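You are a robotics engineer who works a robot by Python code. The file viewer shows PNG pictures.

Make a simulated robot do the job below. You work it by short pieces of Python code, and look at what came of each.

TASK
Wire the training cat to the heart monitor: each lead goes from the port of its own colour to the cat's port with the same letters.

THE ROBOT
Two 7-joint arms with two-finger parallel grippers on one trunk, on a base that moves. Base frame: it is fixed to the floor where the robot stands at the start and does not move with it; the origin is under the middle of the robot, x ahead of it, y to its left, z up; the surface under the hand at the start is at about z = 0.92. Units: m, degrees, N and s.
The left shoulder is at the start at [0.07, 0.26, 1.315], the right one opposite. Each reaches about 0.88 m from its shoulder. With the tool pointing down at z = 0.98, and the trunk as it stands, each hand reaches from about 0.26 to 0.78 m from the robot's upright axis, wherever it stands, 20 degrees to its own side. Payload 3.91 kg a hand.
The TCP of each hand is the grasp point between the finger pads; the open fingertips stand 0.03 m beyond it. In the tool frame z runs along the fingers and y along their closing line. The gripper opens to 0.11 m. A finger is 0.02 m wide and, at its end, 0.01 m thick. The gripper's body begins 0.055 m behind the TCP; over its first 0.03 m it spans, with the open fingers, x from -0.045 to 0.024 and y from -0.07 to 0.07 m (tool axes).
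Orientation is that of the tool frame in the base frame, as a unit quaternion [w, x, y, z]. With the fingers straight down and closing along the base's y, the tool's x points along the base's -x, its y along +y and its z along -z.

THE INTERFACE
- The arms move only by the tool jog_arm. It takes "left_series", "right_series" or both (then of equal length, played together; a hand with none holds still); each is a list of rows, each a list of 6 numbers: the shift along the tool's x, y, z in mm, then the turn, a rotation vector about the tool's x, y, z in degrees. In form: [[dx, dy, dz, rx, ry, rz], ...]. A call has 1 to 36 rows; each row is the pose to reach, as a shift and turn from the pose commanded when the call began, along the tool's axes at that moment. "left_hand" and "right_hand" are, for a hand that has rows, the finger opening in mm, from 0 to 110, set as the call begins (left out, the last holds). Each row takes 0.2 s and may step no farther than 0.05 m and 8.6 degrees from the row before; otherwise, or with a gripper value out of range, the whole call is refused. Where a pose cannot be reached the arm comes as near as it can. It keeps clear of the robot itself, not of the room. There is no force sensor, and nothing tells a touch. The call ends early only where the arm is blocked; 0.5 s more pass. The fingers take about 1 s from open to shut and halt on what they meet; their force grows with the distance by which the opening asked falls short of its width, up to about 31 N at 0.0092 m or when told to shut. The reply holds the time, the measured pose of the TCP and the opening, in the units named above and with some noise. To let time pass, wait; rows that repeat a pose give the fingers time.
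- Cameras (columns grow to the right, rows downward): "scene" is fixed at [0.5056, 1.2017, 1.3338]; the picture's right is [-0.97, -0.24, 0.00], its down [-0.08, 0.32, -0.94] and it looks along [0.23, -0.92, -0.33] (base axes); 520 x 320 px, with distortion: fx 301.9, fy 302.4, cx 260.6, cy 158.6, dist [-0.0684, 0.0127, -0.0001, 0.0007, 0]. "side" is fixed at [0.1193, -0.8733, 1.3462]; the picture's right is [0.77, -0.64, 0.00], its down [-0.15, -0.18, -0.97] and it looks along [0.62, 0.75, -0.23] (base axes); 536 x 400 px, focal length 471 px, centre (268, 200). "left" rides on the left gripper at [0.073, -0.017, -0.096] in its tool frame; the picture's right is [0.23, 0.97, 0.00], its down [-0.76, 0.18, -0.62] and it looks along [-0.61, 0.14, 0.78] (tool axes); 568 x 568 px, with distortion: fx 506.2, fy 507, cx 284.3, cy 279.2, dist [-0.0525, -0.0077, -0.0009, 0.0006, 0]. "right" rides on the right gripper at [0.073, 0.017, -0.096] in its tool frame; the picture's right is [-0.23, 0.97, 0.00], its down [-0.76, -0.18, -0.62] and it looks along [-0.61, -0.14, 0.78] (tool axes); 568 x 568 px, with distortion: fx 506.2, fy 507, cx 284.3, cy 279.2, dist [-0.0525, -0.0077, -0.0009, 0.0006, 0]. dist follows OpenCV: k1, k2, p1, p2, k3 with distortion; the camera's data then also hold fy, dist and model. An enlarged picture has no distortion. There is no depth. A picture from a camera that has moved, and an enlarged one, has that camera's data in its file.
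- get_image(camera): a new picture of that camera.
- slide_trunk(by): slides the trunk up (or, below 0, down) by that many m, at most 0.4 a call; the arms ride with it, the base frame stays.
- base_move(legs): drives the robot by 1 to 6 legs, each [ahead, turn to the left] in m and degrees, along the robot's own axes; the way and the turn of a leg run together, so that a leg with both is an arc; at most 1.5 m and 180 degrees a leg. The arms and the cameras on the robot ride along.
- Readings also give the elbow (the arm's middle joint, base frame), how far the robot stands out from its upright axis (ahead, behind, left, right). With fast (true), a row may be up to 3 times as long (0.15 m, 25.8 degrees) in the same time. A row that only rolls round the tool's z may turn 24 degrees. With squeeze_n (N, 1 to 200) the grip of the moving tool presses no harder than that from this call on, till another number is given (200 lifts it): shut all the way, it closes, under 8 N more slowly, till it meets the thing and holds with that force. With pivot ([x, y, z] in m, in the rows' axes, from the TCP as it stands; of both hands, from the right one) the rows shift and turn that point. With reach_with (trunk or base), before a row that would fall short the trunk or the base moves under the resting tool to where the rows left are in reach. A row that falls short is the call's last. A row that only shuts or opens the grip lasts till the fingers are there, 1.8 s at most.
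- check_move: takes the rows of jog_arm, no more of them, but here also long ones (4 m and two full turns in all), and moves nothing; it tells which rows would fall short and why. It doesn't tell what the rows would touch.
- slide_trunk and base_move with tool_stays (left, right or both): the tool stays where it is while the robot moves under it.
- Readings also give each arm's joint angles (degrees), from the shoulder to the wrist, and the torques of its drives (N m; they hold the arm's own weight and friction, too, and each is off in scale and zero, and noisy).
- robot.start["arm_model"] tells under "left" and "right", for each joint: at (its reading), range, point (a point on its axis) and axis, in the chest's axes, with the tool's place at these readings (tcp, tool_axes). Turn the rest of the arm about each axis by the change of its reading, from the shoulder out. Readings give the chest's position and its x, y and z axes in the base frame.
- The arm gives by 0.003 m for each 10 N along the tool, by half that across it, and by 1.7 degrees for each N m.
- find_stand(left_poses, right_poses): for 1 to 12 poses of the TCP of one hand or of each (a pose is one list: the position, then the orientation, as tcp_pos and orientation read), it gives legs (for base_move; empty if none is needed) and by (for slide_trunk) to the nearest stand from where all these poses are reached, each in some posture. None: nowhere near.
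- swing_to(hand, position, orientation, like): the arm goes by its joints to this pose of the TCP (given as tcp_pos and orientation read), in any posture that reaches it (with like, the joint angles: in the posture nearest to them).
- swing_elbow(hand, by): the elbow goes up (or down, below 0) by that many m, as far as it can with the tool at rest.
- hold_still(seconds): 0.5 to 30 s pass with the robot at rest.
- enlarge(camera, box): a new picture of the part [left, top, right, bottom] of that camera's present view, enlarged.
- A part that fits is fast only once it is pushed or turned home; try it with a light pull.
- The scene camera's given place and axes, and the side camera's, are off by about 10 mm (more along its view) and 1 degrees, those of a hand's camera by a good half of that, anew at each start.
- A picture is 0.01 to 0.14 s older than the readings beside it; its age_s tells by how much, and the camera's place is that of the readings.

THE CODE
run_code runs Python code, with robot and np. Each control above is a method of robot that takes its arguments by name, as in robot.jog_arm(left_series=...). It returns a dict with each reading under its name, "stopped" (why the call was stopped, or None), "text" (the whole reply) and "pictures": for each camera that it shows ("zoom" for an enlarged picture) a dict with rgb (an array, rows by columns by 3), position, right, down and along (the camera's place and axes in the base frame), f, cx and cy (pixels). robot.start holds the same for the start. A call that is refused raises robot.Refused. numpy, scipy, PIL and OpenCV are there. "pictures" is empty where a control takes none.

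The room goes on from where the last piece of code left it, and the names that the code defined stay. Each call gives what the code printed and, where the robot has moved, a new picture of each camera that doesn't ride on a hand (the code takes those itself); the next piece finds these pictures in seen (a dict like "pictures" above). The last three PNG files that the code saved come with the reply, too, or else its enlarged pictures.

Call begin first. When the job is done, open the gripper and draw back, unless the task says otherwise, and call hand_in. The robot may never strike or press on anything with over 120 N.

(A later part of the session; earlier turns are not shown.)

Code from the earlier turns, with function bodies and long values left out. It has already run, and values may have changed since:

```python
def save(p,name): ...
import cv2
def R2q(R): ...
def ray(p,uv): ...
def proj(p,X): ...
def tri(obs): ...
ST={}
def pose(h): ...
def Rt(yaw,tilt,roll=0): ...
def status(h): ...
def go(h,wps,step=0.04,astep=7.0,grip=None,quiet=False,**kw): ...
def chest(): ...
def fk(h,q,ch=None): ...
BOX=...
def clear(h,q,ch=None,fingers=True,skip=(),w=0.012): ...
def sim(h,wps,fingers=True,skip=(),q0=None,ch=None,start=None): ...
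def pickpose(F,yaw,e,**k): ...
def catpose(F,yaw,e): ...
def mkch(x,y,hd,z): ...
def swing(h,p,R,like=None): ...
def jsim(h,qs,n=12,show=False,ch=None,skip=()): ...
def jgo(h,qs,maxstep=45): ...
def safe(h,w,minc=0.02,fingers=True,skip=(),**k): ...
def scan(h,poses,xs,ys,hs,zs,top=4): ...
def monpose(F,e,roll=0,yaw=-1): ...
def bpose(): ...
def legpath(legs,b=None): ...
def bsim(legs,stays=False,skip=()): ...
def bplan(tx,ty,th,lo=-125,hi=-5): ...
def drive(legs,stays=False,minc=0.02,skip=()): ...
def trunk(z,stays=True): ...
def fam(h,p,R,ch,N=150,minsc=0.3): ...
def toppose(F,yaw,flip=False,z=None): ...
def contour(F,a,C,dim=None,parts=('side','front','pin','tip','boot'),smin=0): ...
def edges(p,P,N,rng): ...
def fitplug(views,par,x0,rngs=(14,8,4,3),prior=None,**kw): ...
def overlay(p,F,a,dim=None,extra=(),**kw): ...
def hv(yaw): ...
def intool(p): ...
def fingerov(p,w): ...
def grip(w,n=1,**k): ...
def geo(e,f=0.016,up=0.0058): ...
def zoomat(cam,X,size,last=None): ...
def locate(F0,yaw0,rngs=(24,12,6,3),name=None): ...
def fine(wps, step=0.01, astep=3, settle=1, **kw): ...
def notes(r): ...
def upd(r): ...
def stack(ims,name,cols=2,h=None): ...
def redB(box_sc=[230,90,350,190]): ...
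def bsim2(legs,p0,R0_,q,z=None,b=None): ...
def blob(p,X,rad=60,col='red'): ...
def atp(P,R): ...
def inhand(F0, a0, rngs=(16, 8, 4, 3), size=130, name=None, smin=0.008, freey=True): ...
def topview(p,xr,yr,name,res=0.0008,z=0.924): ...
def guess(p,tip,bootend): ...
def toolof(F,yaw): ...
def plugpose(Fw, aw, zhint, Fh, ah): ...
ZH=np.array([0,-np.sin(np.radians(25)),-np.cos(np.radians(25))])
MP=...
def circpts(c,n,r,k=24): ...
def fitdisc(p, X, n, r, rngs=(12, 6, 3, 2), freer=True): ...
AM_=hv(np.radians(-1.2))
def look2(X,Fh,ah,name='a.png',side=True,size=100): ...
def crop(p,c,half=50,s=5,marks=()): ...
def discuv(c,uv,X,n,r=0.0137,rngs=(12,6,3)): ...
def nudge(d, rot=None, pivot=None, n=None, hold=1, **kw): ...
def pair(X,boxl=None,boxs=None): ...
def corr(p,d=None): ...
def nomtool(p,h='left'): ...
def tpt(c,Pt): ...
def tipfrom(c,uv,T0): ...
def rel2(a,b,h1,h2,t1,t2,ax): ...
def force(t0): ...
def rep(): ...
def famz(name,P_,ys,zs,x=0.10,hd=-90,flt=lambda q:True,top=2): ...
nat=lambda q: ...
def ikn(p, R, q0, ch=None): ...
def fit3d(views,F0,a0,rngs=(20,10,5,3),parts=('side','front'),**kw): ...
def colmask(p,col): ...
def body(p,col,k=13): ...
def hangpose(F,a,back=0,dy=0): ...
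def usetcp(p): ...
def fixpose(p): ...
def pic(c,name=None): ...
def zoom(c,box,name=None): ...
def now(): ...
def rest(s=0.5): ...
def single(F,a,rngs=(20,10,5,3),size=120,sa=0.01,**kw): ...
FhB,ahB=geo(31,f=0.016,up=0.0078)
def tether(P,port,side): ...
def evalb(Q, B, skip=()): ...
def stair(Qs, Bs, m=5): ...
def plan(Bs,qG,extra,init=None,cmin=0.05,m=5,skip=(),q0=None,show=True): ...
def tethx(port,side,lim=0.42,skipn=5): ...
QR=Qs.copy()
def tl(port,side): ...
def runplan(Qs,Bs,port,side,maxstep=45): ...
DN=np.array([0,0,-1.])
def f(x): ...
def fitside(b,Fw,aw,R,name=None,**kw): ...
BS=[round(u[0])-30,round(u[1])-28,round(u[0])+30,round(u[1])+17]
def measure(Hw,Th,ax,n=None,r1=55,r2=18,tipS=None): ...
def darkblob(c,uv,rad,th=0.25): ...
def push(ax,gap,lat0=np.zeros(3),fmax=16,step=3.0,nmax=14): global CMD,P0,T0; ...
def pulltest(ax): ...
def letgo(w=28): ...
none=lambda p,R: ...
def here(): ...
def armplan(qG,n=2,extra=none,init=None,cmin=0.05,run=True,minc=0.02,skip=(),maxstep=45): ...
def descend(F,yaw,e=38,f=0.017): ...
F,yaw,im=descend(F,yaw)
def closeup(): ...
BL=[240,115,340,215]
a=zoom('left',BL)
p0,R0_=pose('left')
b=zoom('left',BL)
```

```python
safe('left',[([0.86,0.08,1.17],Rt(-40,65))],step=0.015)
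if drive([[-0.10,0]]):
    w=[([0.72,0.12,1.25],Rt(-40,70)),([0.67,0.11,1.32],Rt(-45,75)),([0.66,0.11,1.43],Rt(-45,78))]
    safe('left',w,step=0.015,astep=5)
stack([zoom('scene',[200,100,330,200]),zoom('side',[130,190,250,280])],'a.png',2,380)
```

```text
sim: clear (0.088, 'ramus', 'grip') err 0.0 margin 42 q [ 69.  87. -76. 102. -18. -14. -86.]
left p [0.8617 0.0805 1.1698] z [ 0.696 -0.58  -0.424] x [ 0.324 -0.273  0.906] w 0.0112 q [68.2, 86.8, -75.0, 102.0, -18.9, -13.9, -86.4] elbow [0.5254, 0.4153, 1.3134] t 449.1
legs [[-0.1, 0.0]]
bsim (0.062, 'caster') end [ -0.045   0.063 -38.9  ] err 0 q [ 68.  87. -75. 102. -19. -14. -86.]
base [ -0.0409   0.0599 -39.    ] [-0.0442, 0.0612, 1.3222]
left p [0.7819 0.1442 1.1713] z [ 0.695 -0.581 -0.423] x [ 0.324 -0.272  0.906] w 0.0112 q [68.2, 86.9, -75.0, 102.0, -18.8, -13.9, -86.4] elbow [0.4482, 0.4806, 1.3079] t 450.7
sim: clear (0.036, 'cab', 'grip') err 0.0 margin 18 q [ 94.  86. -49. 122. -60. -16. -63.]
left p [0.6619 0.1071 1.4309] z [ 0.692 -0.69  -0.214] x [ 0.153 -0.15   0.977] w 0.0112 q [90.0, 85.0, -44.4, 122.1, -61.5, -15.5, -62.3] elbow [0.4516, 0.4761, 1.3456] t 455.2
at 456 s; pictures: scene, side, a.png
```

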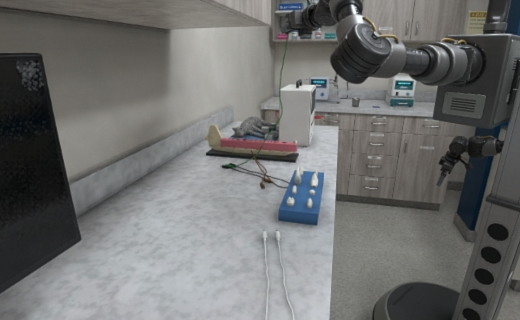

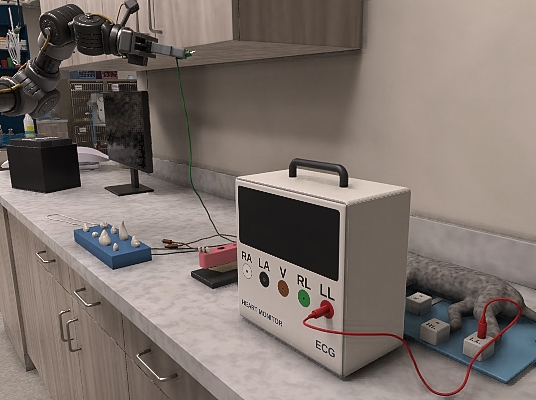

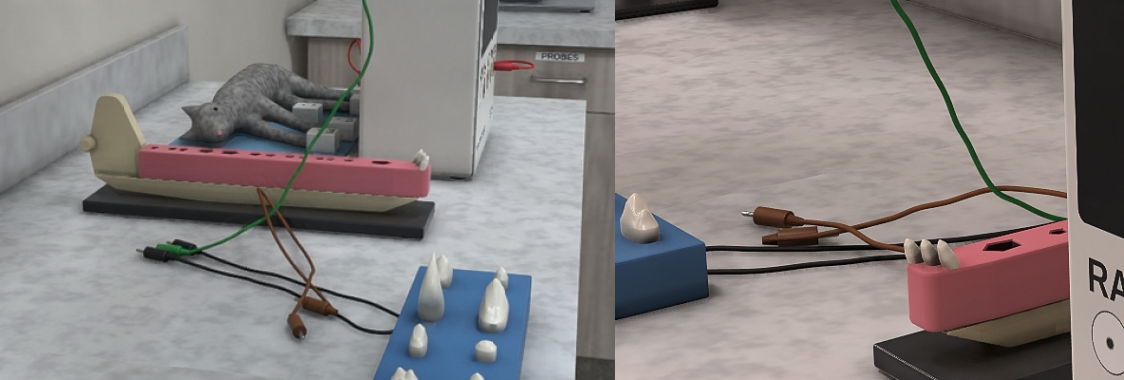

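```python
ims=[]
trunk(1.42,stays=False); ims.append(zoom('scene',[200,100,330,200]))
for z in (1.60,1.69):
    safe('left',[([0.655,0.105,z],Rt(-45,80))],step=0.007,astep=2,quiet=True); rest(1); ims.append(zoom('scene',[200,100,330,200]))
stack(ims,'a.png',3,300)
```

```text
chest [-0.043, 0.0601, 1.4206]
left p [0.6625 0.109  1.5267] z [ 0.692 -0.69  -0.214] x [ 0.153 -0.15   0.977] w 0.0112 q [92.8, 85.5, -48.0, 122.3, -60.6, -15.6, -62.2] elbow [0.4495, 0.4777, 1.4443] t 457.6
sim: clear (0.037, 'cab', 'grip') err 0.0 margin 10 q [104.  77. -44. 116. -74. -14. -61.]
sim: clear (0.041, 'cab', 'grip') err 0.0 margin 1 q [126.  68. -56. 101. -83. -11. -64.]
at 466 s; pictures: scene, side, a.png
```

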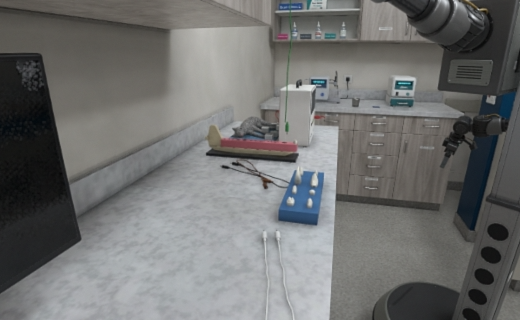

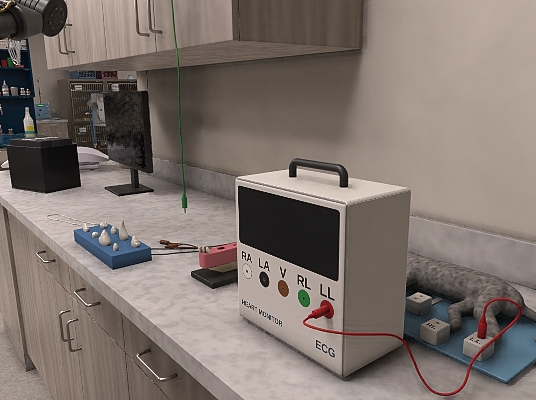

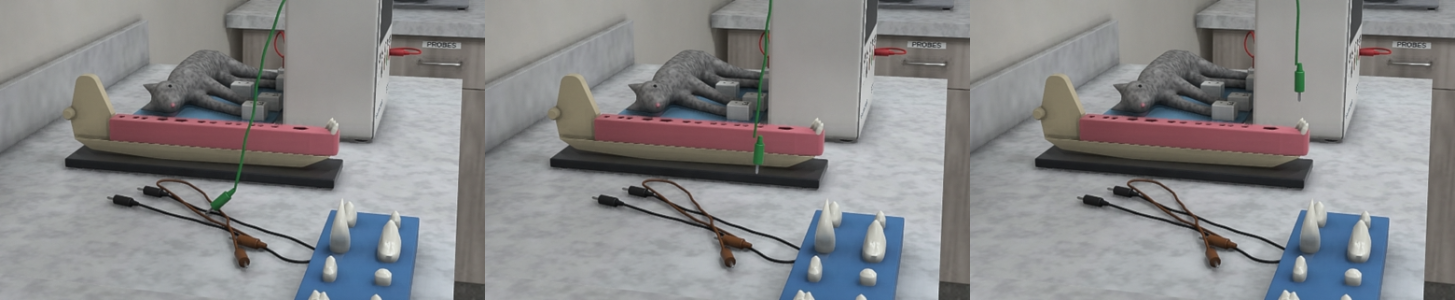

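```python
status('left')
for q in ([135,45,-55,85,-50,-25,-50],[140,40,-65,90,-50,-20,-50],[145,45,-70,80,-55,-20,-50]):
    p,R,J=fk('left',q); print(q,p.round(2),R[:,2].round(2),R[:,0].round(2),'radial',np.linalg.norm(p[:2]-bpose()[:2]).round(2),J[3].round(2))
print(bplan(-0.136,-0.278,-45))
ch=mkch(-0.136,-0.278,-45,1.42)
for k in ('RL','V'): print(k); fam('left',*monpose(MP[k],32,-25),ch,minsc=0.9)
```

```text
left p [0.654  0.1047 1.6896] z [ 0.696 -0.698 -0.169] x [ 0.12  -0.12   0.986] w 0.0112 q [134.0, 69.3, -67.1, 102.1, -78.3, -9.0, -62.5] elbow [0.4767, 0.4182, 1.5415] t 465.9
[135, 45, -55, 85, -50, -25, -50] [ 0.54 -0.01  1.96] [ 0.49 -0.73  0.48] [0.09 0.58 0.81] radial 0.59 [0.48 0.29 1.64]
[140, 40, -65, 90, -50, -20, -50] [ 0.47 -0.09  1.93] [ 0.37 -0.85  0.36] [-0.01  0.39  0.92] radial 0.53 [0.46 0.27 1.66]
[145, 45, -70, 80, -55, -20, -50] [ 0.57 -0.01  1.95] [ 0.59 -0.73  0.34] [0.04 0.45 0.89] radial 0.61 [0.45 0.31 1.66]
[[0.0, -66.0], [0.3529287149903436, 0.0], [0.0, 60.0]]
RL
   (1.84, 37, 0.114, [57.0, 54.0, -110.0, 107.0, 44.0, -76.0, -72.0], [0.44, -0.08, 1.28])
   (1.68, 34, 0.128, [8.0, 30.0, -29.0, 107.0, 50.0, -59.0, -137.0], [0.28, -0.07, 1.09])
   (1.37, 27, 0.128, [20.0, 44.0, -55.0, 106.0, 57.0, -65.0, -119.0], [0.35, -0.05, 1.15])
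   (1.09, 22, 0.101, [72.0, 53.0, -125.0, 109.0, 20.0, -78.0, -42.0], [0.46, -0.1, 1.33])
V
   (1.65, 33, 0.15, [11.0, 50.0, -48.0, 111.0, 51.0, -63.0, -113.0], [0.34, 0.0, 1.17])
   (1.47, 29, 0.131, [57.0, 60.0, -116.0, 111.0, 55.0, -72.0, -78.0], [0.44, -0.05, 1.29])
   (1.43, 29, 0.15, [30.0, 58.0, -78.0, 111.0, 55.0, -67.0, -98.0], [0.4, -0.01, 1.23])
   (1.41, 28, 0.15, [-2.0, 19.0, -3.0, 112.0, 32.0, -54.0, -144.0], [0.19, -0.07, 1.06])
at 466 s; pictures: none, as the robot has not moved
```

```python
def via(tx,ty,th,h1):
    x,y,hd=bpose(); M=np.array([hv(np.radians(h1))[:2],hv(np.radians(th))[:2]]).T; d=np.linalg.solve(M,[tx-x,ty-y])
    return [[0,float(h1-hd)],[float(d[0]),0],[0,float(th-h1)],[float(d[1]),0]]
QHI=[140,40,-65,90,-50,-20,-50]
if jsim('left',[QHI])>0.03 and jgo('left',[QHI],20):
    drive(via(-0.136,-0.278,-45,-88),minc=0.03)
```

```text
jsim (0.043, 'cab', 'grip') self 0.229 lo [ 0.16 -0.13  1.37] hi [0.69 0.49 1.99]
left p [ 0.473  -0.0911  1.9313] z [ 0.366 -0.856  0.364] x [-0.014  0.387  0.922] w 0.0113 q [138.6, 39.2, -62.0, 89.3, -51.6, -20.6, -51.4] elbow [0.4661, 0.265, 1.6593] t 472.1
legs [[0.0, -49.0], [0.449, 0.0], [0.0, 43.0], [-0.157, 0.0]]
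bsim (0.04, 'rear', 'upper', 'R', -45) end [ -0.136  -0.278 -45.   ] err 0 q [139.  39. -62.  89. -52. -21. -51.]
base [ -0.134  -0.287 -44.   ] [-0.1348, -0.2841, 1.4197]
left p [ 0.3592 -0.4818  1.9355] z [ 0.284 -0.886  0.366] x [0.023 0.388 0.921] w 0.0112 q [138.6, 39.2, -61.8, 89.3, -51.8, -20.7, -51.3] elbow [0.3892, -0.1279, 1.6612] t 480.7
at 481 s; pictures: scene, side
```

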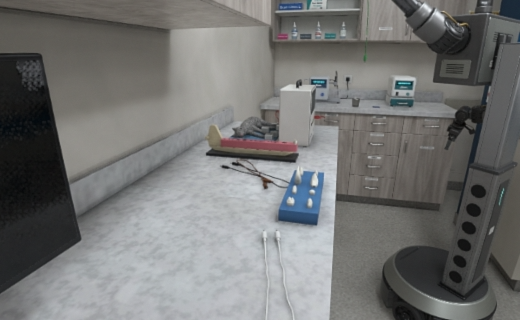

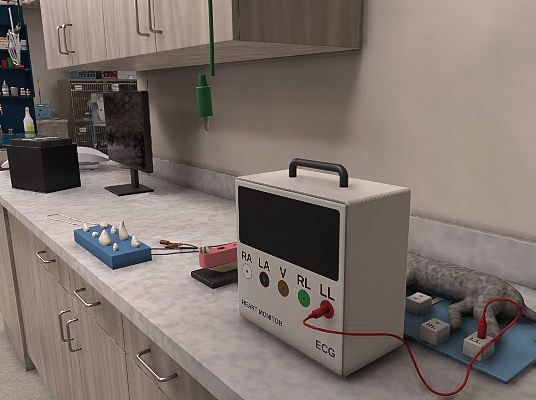

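```python
rest(12)
ah=np.array([np.sin(np.radians(30)),0,np.cos(np.radians(30))]); Fh=np.array([0.0045,0,0.0392])
BOX['redc']=([0.56,-0.66,0.92],[0.84,-0.47,1.03])
def downx(p,R): return np.r_[np.maximum(0,p[:,0]-0.39)*(p[:,2]>1.22)/0.02,np.maximum(0,0.28-p[:,0])/0.02]
PG=plugpose([0.43,-0.42,1.14],AM_,ZH,Fh,ah)
k=fam('left',*PG,chest(),minsc=0.3)
PG=plugpose([0.50,-0.40,1.07],AM_,ZH,Fh,ah)
k=fam('left',*PG,chest(),minsc=0.5)
```

```text
(0.75, 15, 0.122, [73.0, 49.0, -119.0, 125.0, -2.0, -100.0, -24.0], [0.46, -0.13, 1.32])
   (0.72, 14, 0.13, [50.0, 51.0, -82.0, 124.0, -34.0, -101.0, -17.0], [0.43, -0.09, 1.25])
   (0.62, 12, 0.163, [29.0, 43.0, -47.0, 124.0, -66.0, -103.0, -10.0], [0.38, -0.09, 1.17])
at 495 s; pictures: scene, side
```

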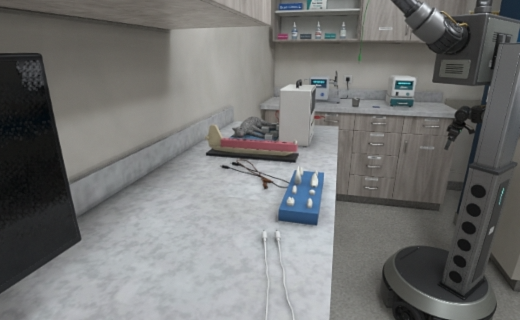

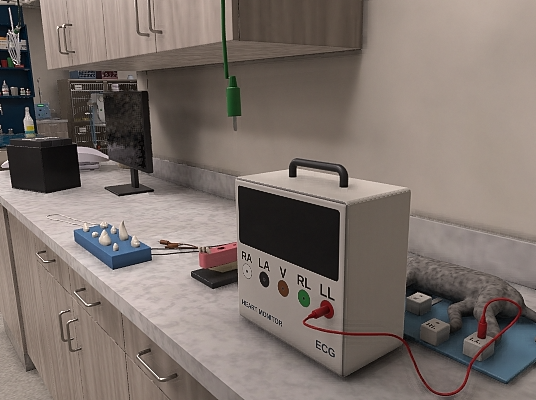

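```python
qG=ikn(*PG,[60,50,-98,124,-18,-100,-21])
Qs=armplan(qG,3,extra=downx,run=False)
if jsim('left',Qs[1:])>0.03:
    jgo('left',Qs[1:],18); rest(2)
    a=zoom('left',BL); u=proj(corr(pic('side')),tpt(a,Fh))[0]; b=zoom('side',[u[0]-36,u[1]-27,u[0]+24,u[1]+18]); stack([a,b],'a.png',2,400)
```

```text
cost 0.65 clear 0.074 mon self 0.202
    [139.  39. -62.  89. -52. -21. -51.] [ 0.36 -0.48  1.93]
    [119.  35. -71. 104. -43. -38. -43.] [ 0.38 -0.63  1.72]
    [ 99.  33. -80. 117. -35. -57. -35.] [ 0.37 -0.68  1.48]
    [ 79.  37. -90. 125. -27. -77. -28.] [ 0.39 -0.61  1.26]
    [  60.   51.  -99.  125.  -20. -100.  -20.] [ 0.46 -0.39  1.08]
jsim (0.097, 'mon', 'grip') self 0.188 lo [ 0.09 -0.71  1.06] hi [ 0.54 -0.04  1.99]
deviates [119.  35. -71. 104. -43. -38. -43.]
left p [ 0.3849 -0.632   1.7247] z [ 0.34  -0.923  0.179] x [0.179 0.25  0.952] w 0.0112 q [133.2, 36.1, -93.1, 104.8, -31.8, -34.7, -34.7] elbow [0.407, -0.1709, 1.6404] t 502.1
Traceback (most recent call last):
  File "code115", line 6, in <module>
    a=zoom('left',BL); u=proj(corr(pic('side')),tpt(a,Fh))[0]; b=zoom('side',[u[0]-36,u[1]-27,u[0]+24,u[1]+18]); stack([a,b],'a.png',2,400)
                                                                 ~~~~^^^^^^^^^^^^^^^^^^^^^^^^^^^^^^^^^^^^^^^^^^
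  File "code87", line 14, in zoom
    p=robot.enlarge(camera=c,box=[int(round(b)) for b in box])['pictures']['zoom']; p['st']=dict(ST); p['cam']=c
      ~~~~~~~~~~~~~^^^^^^^^^^^^^^^^^^^^^^^^^^^^^^^^^^^^^^^^^^^
Refused: -740 is not a number from 0 to 400
at 505 s; pictures: scene, side, 580_zoom.png
```

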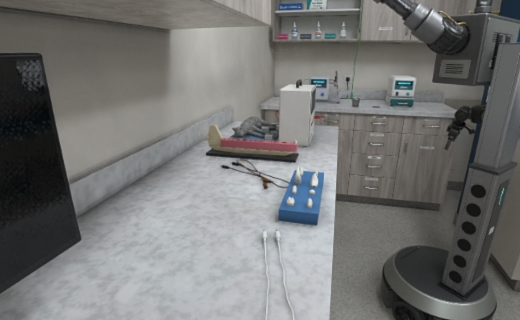

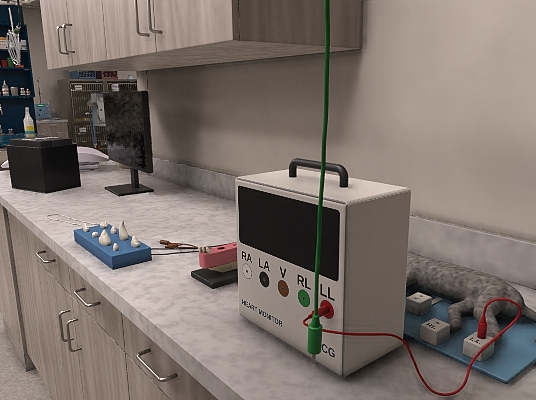

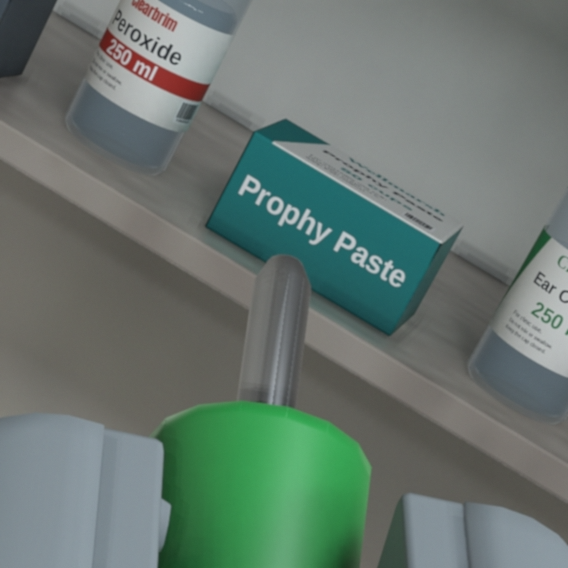

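```python
def jgo(h,qs,maxstep=45):
    for q1 in qs:
        q0=np.array(ST[h+'_joint angles'],float); q1=np.array(q1,float); n=int(np.ceil(np.abs(q1-q0).max()/maxstep))
        for i in range(1,n+1):
            q=q0+(q1-q0)*i/n; p,R,J=fk(h,q)
            r=upd(robot.swing_to(hand=h,position=[float(v) for v in p],orientation=R2q(R),like=[float(v) for v in q]))
            dv=np.abs(np.array(ST[h+'_joint angles'])-q).max(); de=np.linalg.norm(J[3]-ST[h+'_elbow'])
            if r.get('stopped') or dv>45 or (de>0.06 and clear(h,ST[h+'_joint angles'])[0]<0.04): print('deviates',q.round(0)); status(h); return False
    status(h); return True
def sidezoom(X,size=60):
    u=proj(corr(pic('side')),X)[0]; l=np.clip(u[0]-size/2,0,536-size); t=np.clip(u[1]-size*0.375,0,400-size*0.75); return [round(l),round(t),round(l)+size,round(t+size*0.75)]
if jgo('left',Qs[2:],18):
    rest(2); a=zoom('left',BL); b=zoom('side',sidezoom(tpt(a,Fh),72)); stack([a,b],'a.png',2,400)
```

```text
left p [ 0.4633 -0.3949  1.0845] z [ 0.86  -0.231 -0.455] x [0.51  0.355 0.784] w 0.0112 q [58.8, 51.3, -96.7, 124.7, -22.1, -99.9, -19.1] elbow [0.446, -0.1044, 1.2779] t 515.1
at 518 s; pictures: scene, side, a.png
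```

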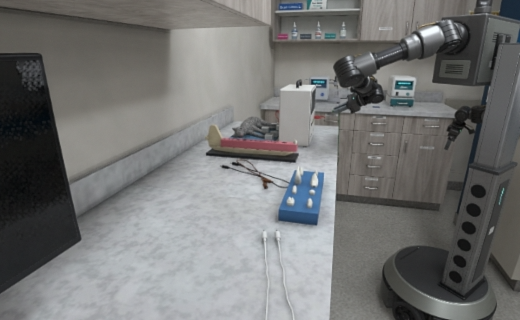

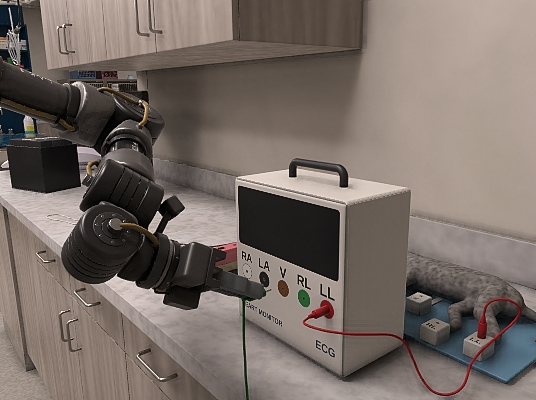

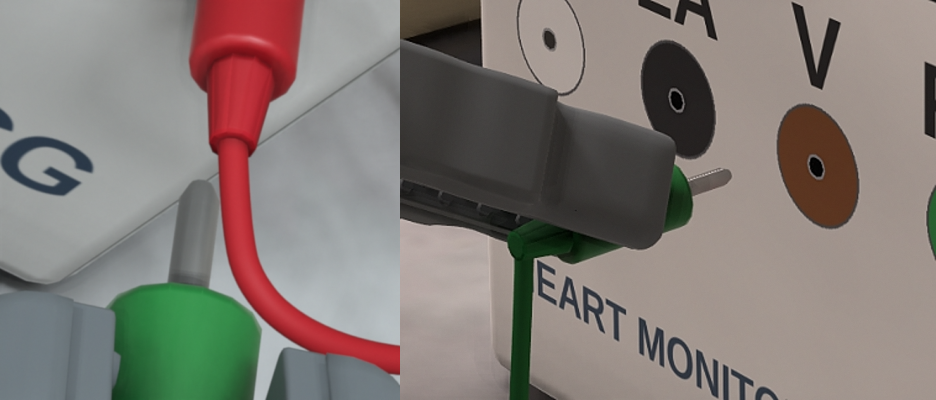

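```python
def leanfrom(a,b,tipL,tipS,bootS,Th0):
    a=corr(a);b=corr(b); Th=tipfrom(a,tipL,Th0); t,R=nomtool(a); T,sk=tri([(a,tipL),(b,tipS)])
    print('Th',(Th*1000).round(1),'triangulated',(R.T@(T-t)*1000).round(1),'skew',round(sk[0]*1000,2))
    def hit(uv):
        o,v=ray(b,uv); return o+v*((T-o)@R[:,1])/(v@R[:,1])
    d=R.T@(hit(tipS)-hit(bootS)); ang=np.degrees(np.arctan2(d[0],d[2])); print('length',round(np.linalg.norm(d)*1000,1),'angle',round(ang,1))
    ah=d/np.linalg.norm(d); ah[1]=0; return Th,ah,np.array(tipS)-proj(b,t+R@Th)[0]
Th,ah,SOFF=leanfrom(a,b,(283,263),(328.5,176),(117,243),Fh+ah*0.014); Fh=Th-ah*0.014; SOFF=SOFF*72/60; print(Fh,SOFF)
```

```text
Th [11.3 -0.3 51.3] triangulated [12.  -0.1 50.8] skew 0.54
length 48.9 angle 28.1
[ 0.0047 -0.0003  0.0389] [ 0.9209 -8.2186]
at 518 s; pictures: none, as the robot has not moved
```

```python
def approach(Hw,ax,zh,gap=0.007,far=0.02):
    w=[plugpose(Hw-ax*(0.014+gap+far),ax,zh,Fh,ah)]
    c,e,q=sim('left',w+[plugpose(Hw,ax,zh,Fh,ah)],fingers=False,skip=('redc',))
    if c<0.012 or e>2e-3: print('NOT MOVED'); return False
    go('left',w,step=0.012,astep=3,quiet=True); fine([plugpose(Hw-ax*(0.014+gap),ax,zh,Fh,ah)],step=0.005); rest(0.7); return True
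def measure(Hw,ax,r1=75,r2=22,h2=None,name='a.png',th=0.25):
    a,b=pair(None,BL,BS); t1=proj(a,tpt(a,Th))[0]; t2=proj(b,tpt(a,Th))[0]+SOFF
    h1=darkblob(a,proj(a,Hw)[0],r1,th)[0]; h2=darkblob(b,proj(b,Hw)[0],r2,0.33)[0] if h2 is None else np.array(h2); print('own tip',t1.round(1),'hole',h1.round(1),'| side tip',t2.round(1),'hole',h2.round(1))
    stack([crop(a,(t1+h1)/2,100,2.2,[h1,t1]),crop(b,(h2+t2)/2,50,4.4,[h2,t2])],name)
    return (a,b,h1,h2,t1,t2),rel2(a,b,h1,h2,t1,t2,ax)
BL=[240,105,340,205]; Hw=MP['RL'].copy(); BS=sidezoom(Hw)
if approach(Hw,AM_,ZH): m,(al,lat)=measure(Hw,AM_)
```

```text
sim: clear (0.063, 'mon', 'grip') err 0.0 margin 15 q [  82.   44. -132.  107.  -29.  -83.   11.]
fine err mm [0.7 0.7 0.1] deg [ 0.14 -0.13  0.45] w 0.0112
own tip [283.  319.8] hole [290.5 245.2] | side tip [237.7 197.7] hole [265.4 199.3]
hole-tip: along 6.37 lateral [-0.01 -0.64 -1.73] skew 0.16 0.61
at 525 s; pictures: scene, side, a.png
```

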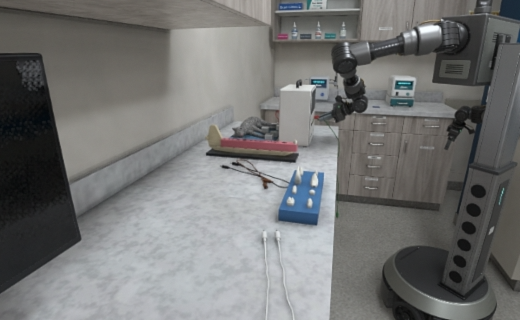

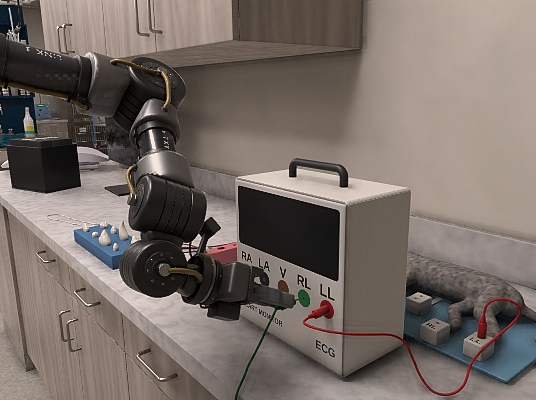

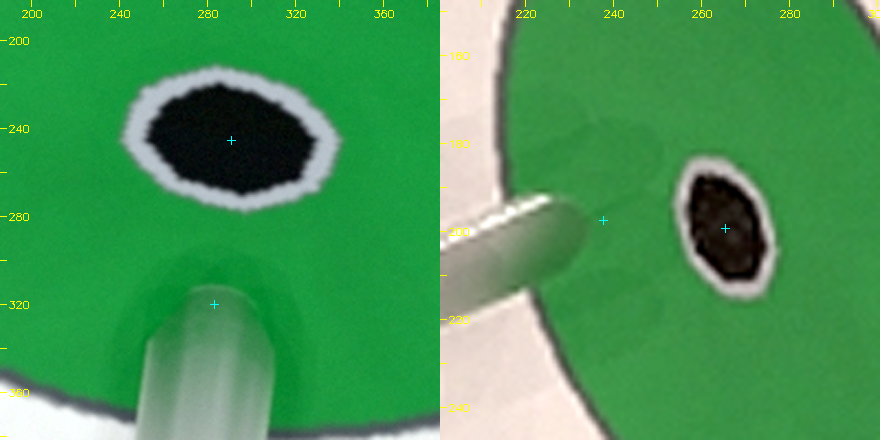

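```python
def trim(ax,tipS=None,h1=None,h2=None,gap=2.0,k=1.0):
    global SOFF,Hw,m,al,lat
    a,b,H1,H2,t1,t2=m; H1=H1 if h1 is None else np.array(h1,float); H2=H2 if h2 is None else np.array(h2,float)
    if tipS is not None: SOFF=SOFF+np.array(tipS)-t2; t2=np.array(tipS,float)
    al,lat=rel2(a,b,H1,H2,t1,t2,ax); Hw=tpt(a,Th)+(ax*al+lat)/1000
    nudge(lat*k+ax*(al-gap)); rest()
    a,b=pair(None,BL,BS); t1=proj(a,tpt(a,Th))[0]; t2=proj(b,tpt(a,Th))[0]+SOFF; H1=proj(a,Hw)[0]
    stack([crop(a,(t1+H1)/2,100,2.2,[H1,t1]),crop(b,(H2+t2)/2,50,4.4,[H2,t2])],'a.png'); print('own tip',t1.round(1),'hole',H1.round(1),'| side tip',t2.round(1),'hole',H2.round(1))
    m=(a,b,H1,H2,t1,t2); al,lat=rel2(*m,ax)
trim(AM_,tipS=(231.5,198.7))
```

```text
hole-tip: along 7.14 lateral [-0.02 -1.05 -1.99] skew 0.16 0.21
nudge [ 5.1 -1.2 -2. ] read [ 5.6 -0.8 -1.6] dtorque [-0.3  0.3 -0.6 -0.4 -0.2  0.1  0. ] w 0.0112
own tip [283.  319.8] hole [290.6 303.9] | side tip [256.6 199.2] hole [265.4 199.3]
hole-tip: along 1.61 lateral [-0.01 -0.56 -0.31] skew 0.19 0.21
at 529 s; pictures: scene, side, a.png
```

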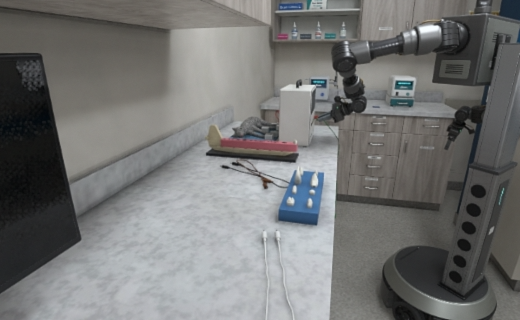

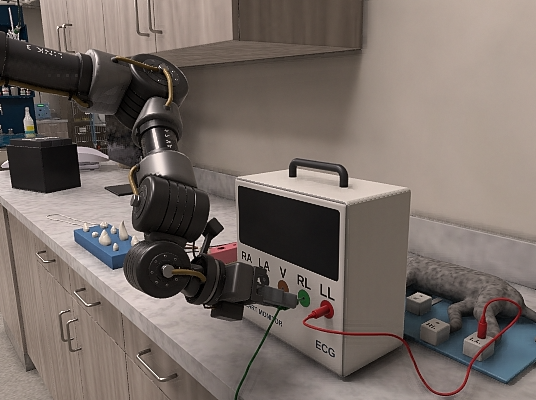

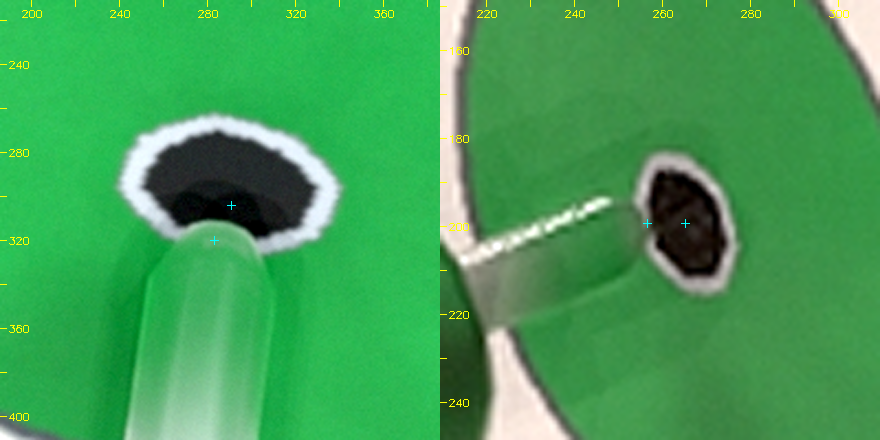

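```python
al,lat=rel2(m[0],m[1],(290,294.5),m[3],m[4],(254.5,200),AM_)
ok=push(AM_,al,lat); print(ok); stack(pair(None,BL,BS),'a.png',2,400)
```

```text
hole-tip: along 2.23 lateral [-0.01 -0.45 -0.38] skew 0.01 0.05
cmd 3 depth 0.8 lat [-0.  -0.4 -0.2] F [ 0.5 -0.8 -0.1] w 0.0112
cmd 6 depth 2.6 lat [-0.  -0.9 -0.3] F [ 1.4 -1.5 -0.9] w 0.0112
cmd 9 depth 4.9 lat [-0.  -0.1  0.4] F [ 2.2 -1.7 -0.4] w 0.0113
cmd 12 depth 6.3 lat [-0.  -0.7  1. ] F [ 3.2 -1.6 -0.4] w 0.0113
cmd 15 depth 9.3 lat [0.  0.6 0. ] F [ 5.2 -1.1 -1.1] w 0.0112
cmd 18 depth 9.9 lat [-0.  -0.4 -0.1] F [ 9.3 -1.7 -1.9] w 0.0112
cmd 21 depth 13.2 lat [0.  1.5 1.1] F [ 8.2 -1.  -2.7] w 0.0112
cmd 24 depth 12.4 lat [-0.  -0.2  0.9] F [12.7 -2.8 -2.1] w 0.0112
cmd 27 depth 12.4 lat [-0.  -0.3  1. ] F [16.8 -3.6 -2.7] w 0.0113
halt
False
at 542 s; pictures: scene, side, a.png
```

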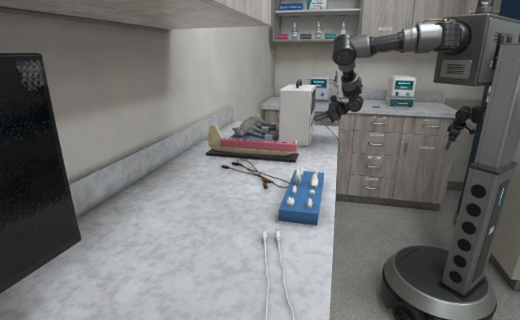

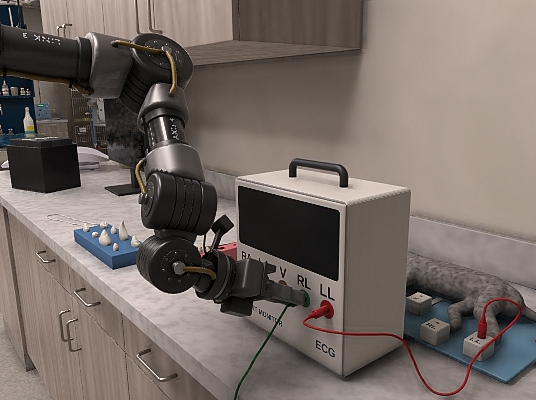

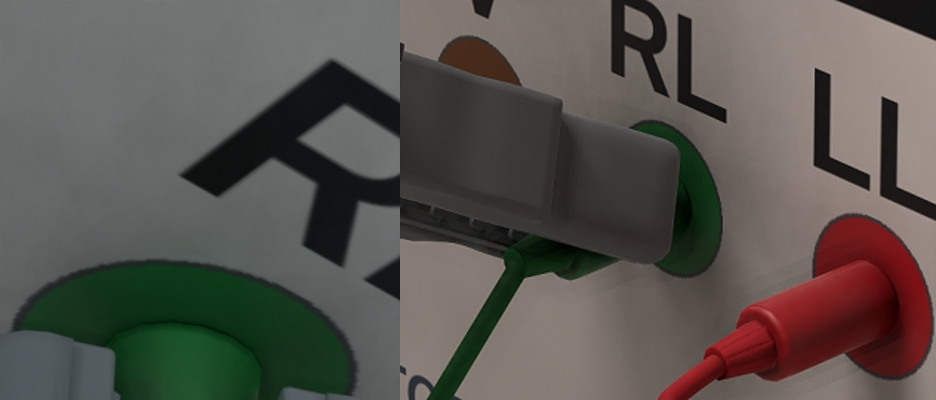

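```python
def seatcheck(b,port,ax,X):
    b=corr(b); F,a=X.copy(),ax
    u=circpts(X,ax,1,4)[1]
    im=b['rgb'].copy()
    for s_,r_ in ((0,0.00635),(0.026,0.0052),(0.036,0.002)):
        for p_ in proj(b,circpts(X-ax*s_,ax,r_,16)[0]): cv2.circle(im,(int(round(p_[0])),int(round(p_[1]))),1,(255,255,0),-1)
    return im
if pulltest(AM_):
    letgo(); b=zoom('side',[280,280,350,332]); im=seatcheck(b,'RL',AM_,MP['RL']); im=seatcheck(dict(b,rgb=im),'LL',AM_,MP['LL']); stack([im,pic('left')],'a.png',2,450)
```

```text
back 7.4 moved -0.0 F 6.8
back 11.1 moved -0.1 F 2.1
back 12.6 moved -0.1 F 0.3
back 13.8 moved 0.1 F 0.0
back 15.0 moved 0.1 F -2.5
at 551 s; pictures: scene, side, a.png
```

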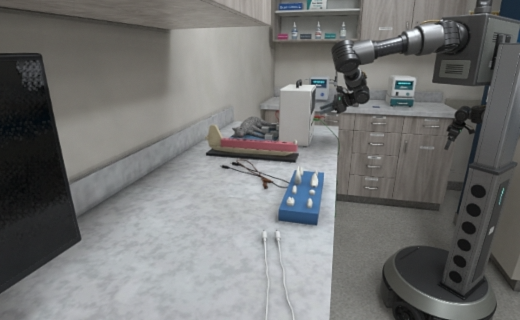

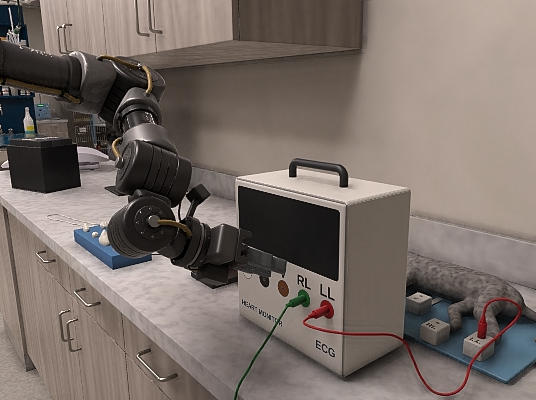

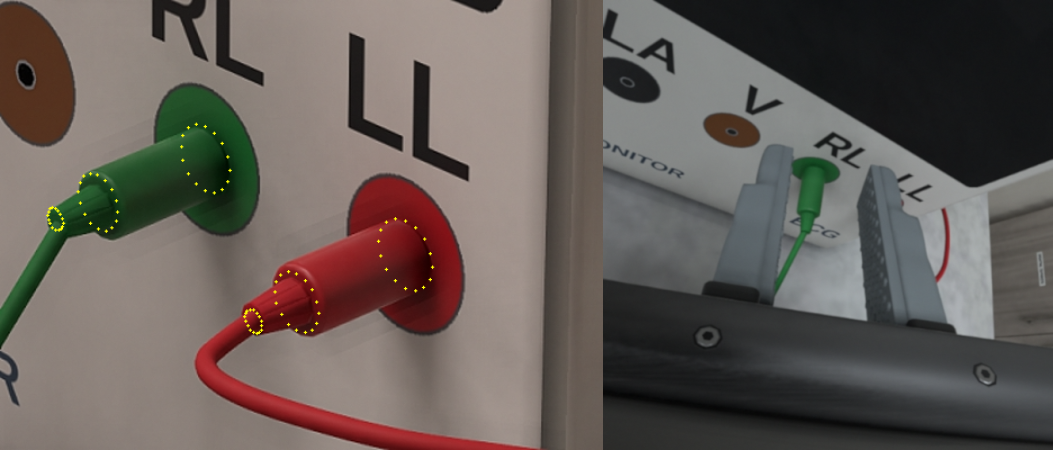

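```python
BOX['hang']=([0.44,-0.42,0.45],[0.47,-0.30,0.95]); BOX['hang2']=([0.46,-0.45,0.92],[0.6,-0.30,1.04])
ch=mkch(*bpose(),1.18); PH=catpose([0.39,-0.40,0.56],180,30)
qH=ikn(*PH,[10,15,-47,82,47,-74,45],ch); print(qH,[clear('left',qH,mkch(*bpose(),z)) for z in (1.42,1.3,1.25,1.18)])
p0,R0_=pose('left'); go('left',[(p0+[-0.02,-0.03,0.04],R0_)],step=0.015)
if armplan(qH,3,init=[[65,35,-100,120,-10,-90,-10],[32,12,-58,105,25,-85,-10],[20,13,-52,95,37,-80,25]],cmin=0.04,minc=0.02):
    if min(clear('left',ST['left_joint angles'],mkch(*bpose(),z)) for z in (1.35,1.3,1.25,1.18))[0]>0.025:
        trunk(1.18,stays=False); grip(60,n=3); rest(2); HV=[pic('left','a.png')]
```

```text
[  8.9854  19.8514 -53.1058  88.9309  53.6905 -76.6551  44.0857] [(0.044, 'hang', 'grip'), (0.044, 'hang', 'grip'), (0.044, 'hang', 'grip'), (0.044, 'hang', 'grip')]
left p [ 0.5145 -0.383   1.1267] z [ 0.877 -0.215 -0.43 ] x [0.48  0.364 0.798] w 0.0285 q [57.6, 57.7, -86.7, 124.5, -19.4, -94.2, -29.8] elbow [0.4485, -0.0644, 1.2967] t 552.4
cost 0.62 clear 0.032 mon self 0.092
    [ 58.  58. -87. 124. -19. -94. -30.] [ 0.51 -0.38  1.13]
    [ 48.  42. -77. 121.  -1. -89. -11.] [ 0.43 -0.51  1.1 ]
    [ 34.  33. -70. 111.  17. -85.   7.] [ 0.4  -0.52  1.01]
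    [ 20.  25. -63. 100.  35. -81.  26.] [ 0.37 -0.49  0.92]
    [  9.  20. -53.  89.  54. -77.  44.] [ 0.37 -0.4   0.83]
left p [ 0.3729 -0.4006  0.8368] z [ 0.499 -0.004 -0.867] x [-0.867  0.007 -0.499] w 0.0285 q [8.5, 19.2, -51.7, 88.7, 53.9, -76.1, 42.5] elbow [0.2224, -0.1269, 1.0606] t 557.2
chest [-0.1334, -0.2856, 1.1812]
left p [ 0.3713 -0.4001  0.5952] z [ 0.5   -0.002 -0.866] x [-0.866  0.008 -0.5  ] w 0.0285 q [8.3, 18.9, -51.4, 88.3, 54.0, -75.7, 41.9] elbow [0.2206, -0.1275, 0.8244] t 560.6
at 564 s; pictures: scene, side, a.png
```

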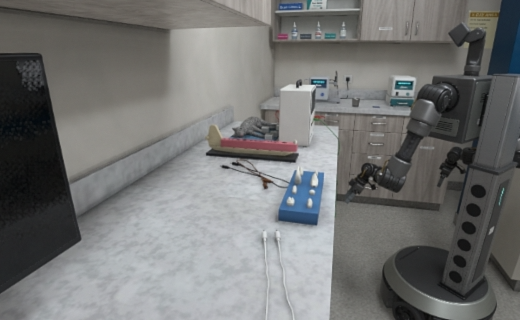

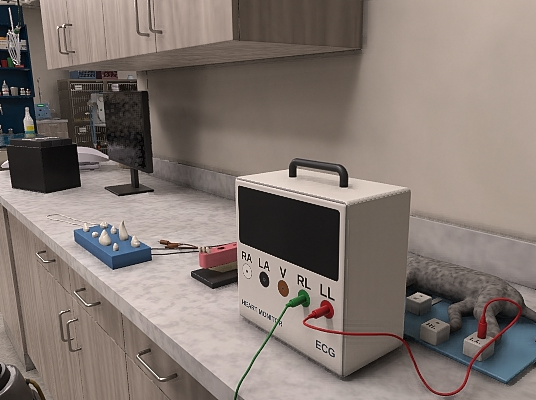

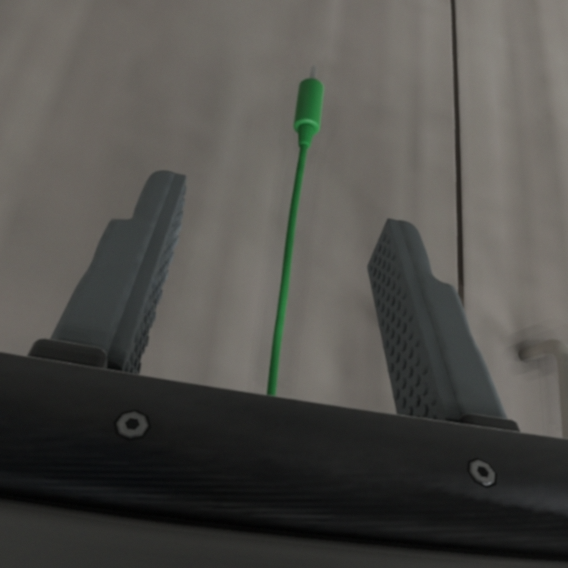

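```python
c=corr(HV[0]); old=dict(c); old['position']=c['position']+(np.array([0.3821,-0.4316,0.5886])-np.array(ST['left_tcp_pos']))
def onx(c,uv,x): o,v=ray(c,uv); return o+v*(x-o[0])/v[0]
for x in (0.47,0.48,0.49,0.50): print(x,onx(c,(455,100),x).round(3),onx(old,(504,100),x).round(3),'h1 base',onx(old,(462,348),x).round(3),'h2 base',onx(c,(523,350),x).round(3),'h2 corner',onx(c,(556,350),x-0.028).round(3))
def hangfind(col,x=0.455):
    p=pic('left'); X=onx(corr(p),body(p,col,15),x); print('guess',X); return X+[0,0,-0.0135]
F=hangfind('green'); F,a,im=single(F,np.array([0.03,0,-1.]),rngs=(24,12,6,3),size=110); save(dict(rgb=im),'a.png')
```

```text
0.47 [ 0.47  -0.293  0.416] [ 0.47  -0.297  0.41 ] h1 base [ 0.47  -0.329  0.569] h2 base [ 0.47  -0.257  0.567] h2 corner [ 0.442 -0.26   0.574]
0.48 [ 0.48  -0.287  0.405] [ 0.48  -0.29   0.399] h1 base [ 0.48  -0.323  0.566] h2 base [ 0.48  -0.25   0.564] h2 corner [ 0.452 -0.252  0.571]
0.49 [ 0.49  -0.281  0.395] [ 0.49  -0.283  0.389] h1 base [ 0.49  -0.318  0.562] h2 base [ 0.49  -0.243  0.561] h2 corner [ 0.462 -0.244  0.567]
0.5 [ 0.5   -0.276  0.385] [ 0.5   -0.276  0.378] h1 base [ 0.5   -0.312  0.559] h2 base [ 0.5   -0.235  0.557] h2 corner [ 0.472 -0.236  0.564]
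guess [ 0.455  -0.385   0.4622]
plug F [ 0.4412 -0.3872  0.461 ] a [ 0.028  0.007 -1.   ] res 0.13
  in tool [  6.1  12.6 151.1] angle 28.3 want [ 4.9  0.  39.7]
at 564 s; pictures: a.png
```

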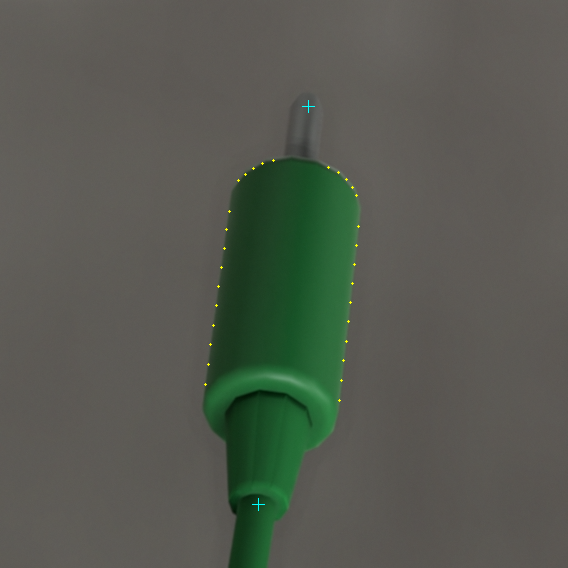

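```python
BOX.pop('hang'); BOX['under']=([0.485,-0.73,0],[1.2,2,0.86]); BOX['handles']=([0.457,-0.33,0.55],[0.5,-0.225,0.72])
def hanggrab(F,a,minc=0.012):
    if not safe('left',[hangpose(F,a,0.025)],minc=minc,step=0.012,quiet=True,grip=34): return
    rest(2); F,a,im0=single(F,a,rngs=(40,20,10,5,3))
    fine([hangpose(F,a,0.0)],step=0.005); rest(2); F,a,im=single(F,a,rngs=(24,10,5,3))
    for i in range(2):
        t,R=now(); d=(F-t-R@FhB)*1000
        if np.linalg.norm(d)<1.3: break
        nudge(np.clip(d,-5,5)); rest(1.5); F,a,im=single(F,a)
    t,R=now(); stack([im0,im],'a.png',2,350); return R.T@(F-t),R.T@a
Fh,ah=hanggrab(F,a)
```

```text
sim: clear (0.061, 'under', 'grip') err 0.0 margin 34 q [  7.  11. -39.  64.  33. -53.  54.]
plug F [ 0.4425 -0.3865  0.4619] a [ 0.03   0.005 -1.   ] res 0.1
  in tool [-16.    0.1  53.5] angle 30.6 want [ 4.9  0.  39.7]
fine err mm [ 1.1 -1.1 -1.6] deg [ 0.11 -0.16  0.24] w 0.0344
plug F [ 0.4438 -0.3871  0.4605] a [ 0.033  0.006 -0.999] res 0.14
  in tool [ 4.6  0.5 39.8] angle 31.0 want [ 4.9  0.  39.7]
at 571 s; pictures: scene, side, a.png
```

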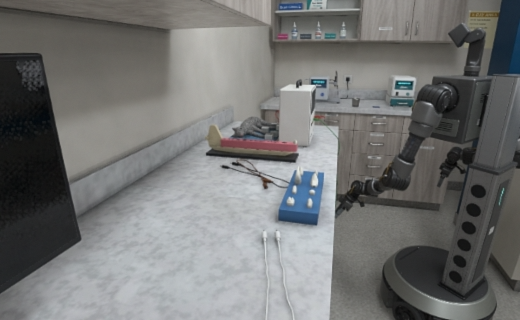

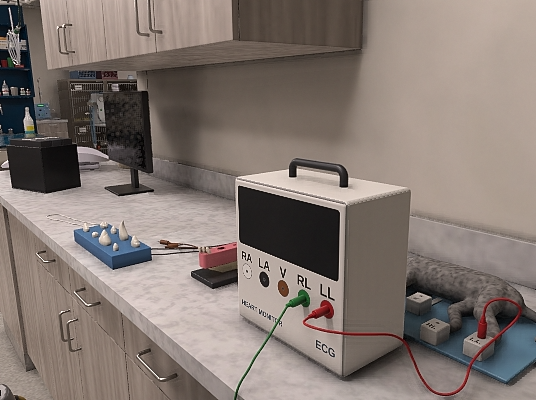

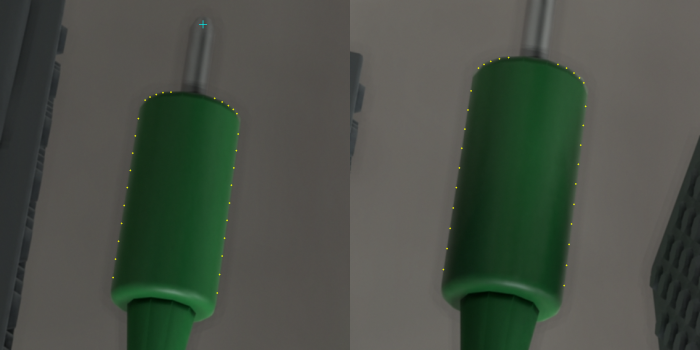

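```python
closeup(); Fh[1]=0; ah[1]=0; HZ0=zoom('left',BL)
p0,R0_=pose('left')
safe('left',[(p0+[-0.01,0,0.03],R0_),([0.355,-0.43,0.62],R0_)],minc=0.005,step=0.012); trunk(1.42,stays=False)
BOX.pop('hang2'); BOX['plugs']=([0.52,-0.47,0.92],[0.6,-0.37,1.04]); BOX['redc']=([0.55,-0.66,0.92],[0.84,-0.47,1.04])
def tocat(port,Ftgt,yawb,qlike,ystop=-0.515,lim=0.37):
    b=bpose(); d=(0.10-b[0])/np.cos(np.radians(b[2])); e_=b[:2]+d*hv(np.radians(b[2]))[:2]; print(e_)
    Bs=[[*(b[:2]+(e_-b[:2])*t),b[2],1.42] for t in (0,1/3,2/3,1)]+[[*e_,h_,1.42] for h_ in (-60,-75,-90)]
    PG=plugpose(Ftgt,DN,-hv(np.radians(yawb)),Fh,ah); qG=ikn(*PG,qlike,mkch(*Bs[-1]))
    init=[QR[1],(QR[1]+QR[2])/2,QR[2],[78,66,-96,130,-43,23,-17],[55,83,-78,118,-49,25,-34],[25,96,-66,107,-54,28,-51]]
    Qs,p,R,c=plan(Bs,qG,tethx(port,'R',lim),init=init); print('tether',tether(p[10:],port,'R').max()); return Qs,Bs,c
Qs,Bs,c=tocat('RL',[0.77,-0.56,1.09],-55,[-9,102,-60,90,-50,29,-68])
```

```text
0.0121
0.0116
sim: clear (0.045, 'under', 'grip') err 0.0 margin 12 q [ 21.  20. -75.  87.  72. -86.  44.]
left p [ 0.3553 -0.4271  0.6201] z [ 0.548  0.003 -0.836] x [-0.836  0.003 -0.548] w 0.0116 q [21.3, 20.0, -76.4, 87.3, 77.0, -86.0, 39.9] elbow [0.2688, -0.1749, 0.8375] t 578.4
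chest [-0.1335, -0.286, 1.419]
left p [ 0.3545 -0.4271  0.8612] z [ 0.546  0.003 -0.838] x [-0.838  0.003 -0.546] w 0.0116 q [21.6, 20.2, -76.9, 87.5, 76.8, -86.4, 40.5] elbow [0.2697, -0.1708, 1.0812] t 582.0
[ 0.1    -0.5129]
cost 11.01 clear 0.033 redc self 0.111
   [ -0.13  -0.29 -44.     1.42] [  71.   39. -132.  129.   35.  -38.   93.] [ 0.22 -0.52  1.08] z [-0.1 -0.9 -0.5] x [-0.6  0.4 -0.7]
   [ -0.06  -0.36 -44.     1.42] [  71.   39. -132.  129.   35.  -38.   93.] [ 0.3  -0.6   1.08] z [-0.1 -0.9 -0.5] x [-0.6  0.4 -0.7]
   [ -0.06  -0.36 -44.     1.42] [ 103.   53. -124.   98.   -5.   34.   26.] [ 0.51 -0.61  1.25] z [-0.5 -0.8 -0.4] x [ 0.8 -0.2 -0.6]
   [  0.02  -0.44 -44.     1.42] [ 103.   53. -124.   98.   -5.   34.   26.] [ 0.59 -0.68  1.25] z [-0.5 -0.8 -0.4] x [ 0.8 -0.2 -0.6]
   [  0.02  -0.44 -44.     1.42] [  92.   50. -104.  125.  -32.   39.    6.] [ 0.35 -0.59  1.24] z [-0.9 -0.2 -0.5] x [ 0.4 -0.7 -0.6]
   [  0.1   -0.51 -44.     1.42] [  92.   50. -104.  125.  -32.   39.    6.] [ 0.43 -0.66  1.24] z [-0.9 -0.2 -0.5] x [ 0.4 -0.7 -0.6]
   [  0.1   -0.51 -44.     1.42] [ 73.  66. -86. 128. -46.  37. -13.] [ 0.47 -0.59  1.2 ] z [-0.8 -0.3 -0.5] x [ 0.5 -0.7 -0.5]
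   [  0.1   -0.51 -60.     1.42] [ 73.  66. -86. 128. -46.  37. -13.] [ 0.44 -0.69  1.2 ] z [-0.9 -0.1 -0.5] x [ 0.3 -0.8 -0.5]
   [  0.1   -0.51 -60.     1.42] [ 48.  88. -67. 123. -46.  43. -34.] [ 0.54 -0.61  1.18] z [-0.8 -0.3 -0.5] x [ 0.5 -0.8 -0.3]
   [  0.1   -0.51 -75.     1.42] [ 48.  88. -67. 123. -46.  43. -34.] [ 0.5  -0.72  1.18] z [-0.9 -0.1 -0.5] x [ 0.3 -0.9 -0.3]
   [  0.1   -0.51 -75.     1.42] [ 27. 125. -59. 121. -53.  51. -53.] [ 0.64 -0.54  1.24] z [-0.6 -0.  -0.8] x [ 0.5 -0.7 -0.4]
   [  0.1   -0.51 -90.     1.42] [ 27. 125. -59. 121. -53.  51. -53.] [ 0.62 -0.68  1.24] z [-0.6  0.1 -0.8] x [ 0.3 -0.9 -0.4]
   [  0.1   -0.51 -90.     1.42] [ -6. 115. -65.  96. -47.  36. -64.] [ 0.78 -0.57  1.13] z [-0.3  0.4 -0.9] x [ 0.5 -0.7 -0.5]
tether 0.3714220176873874
at 582 s; pictures: scene, side, 658_zoom.png
```

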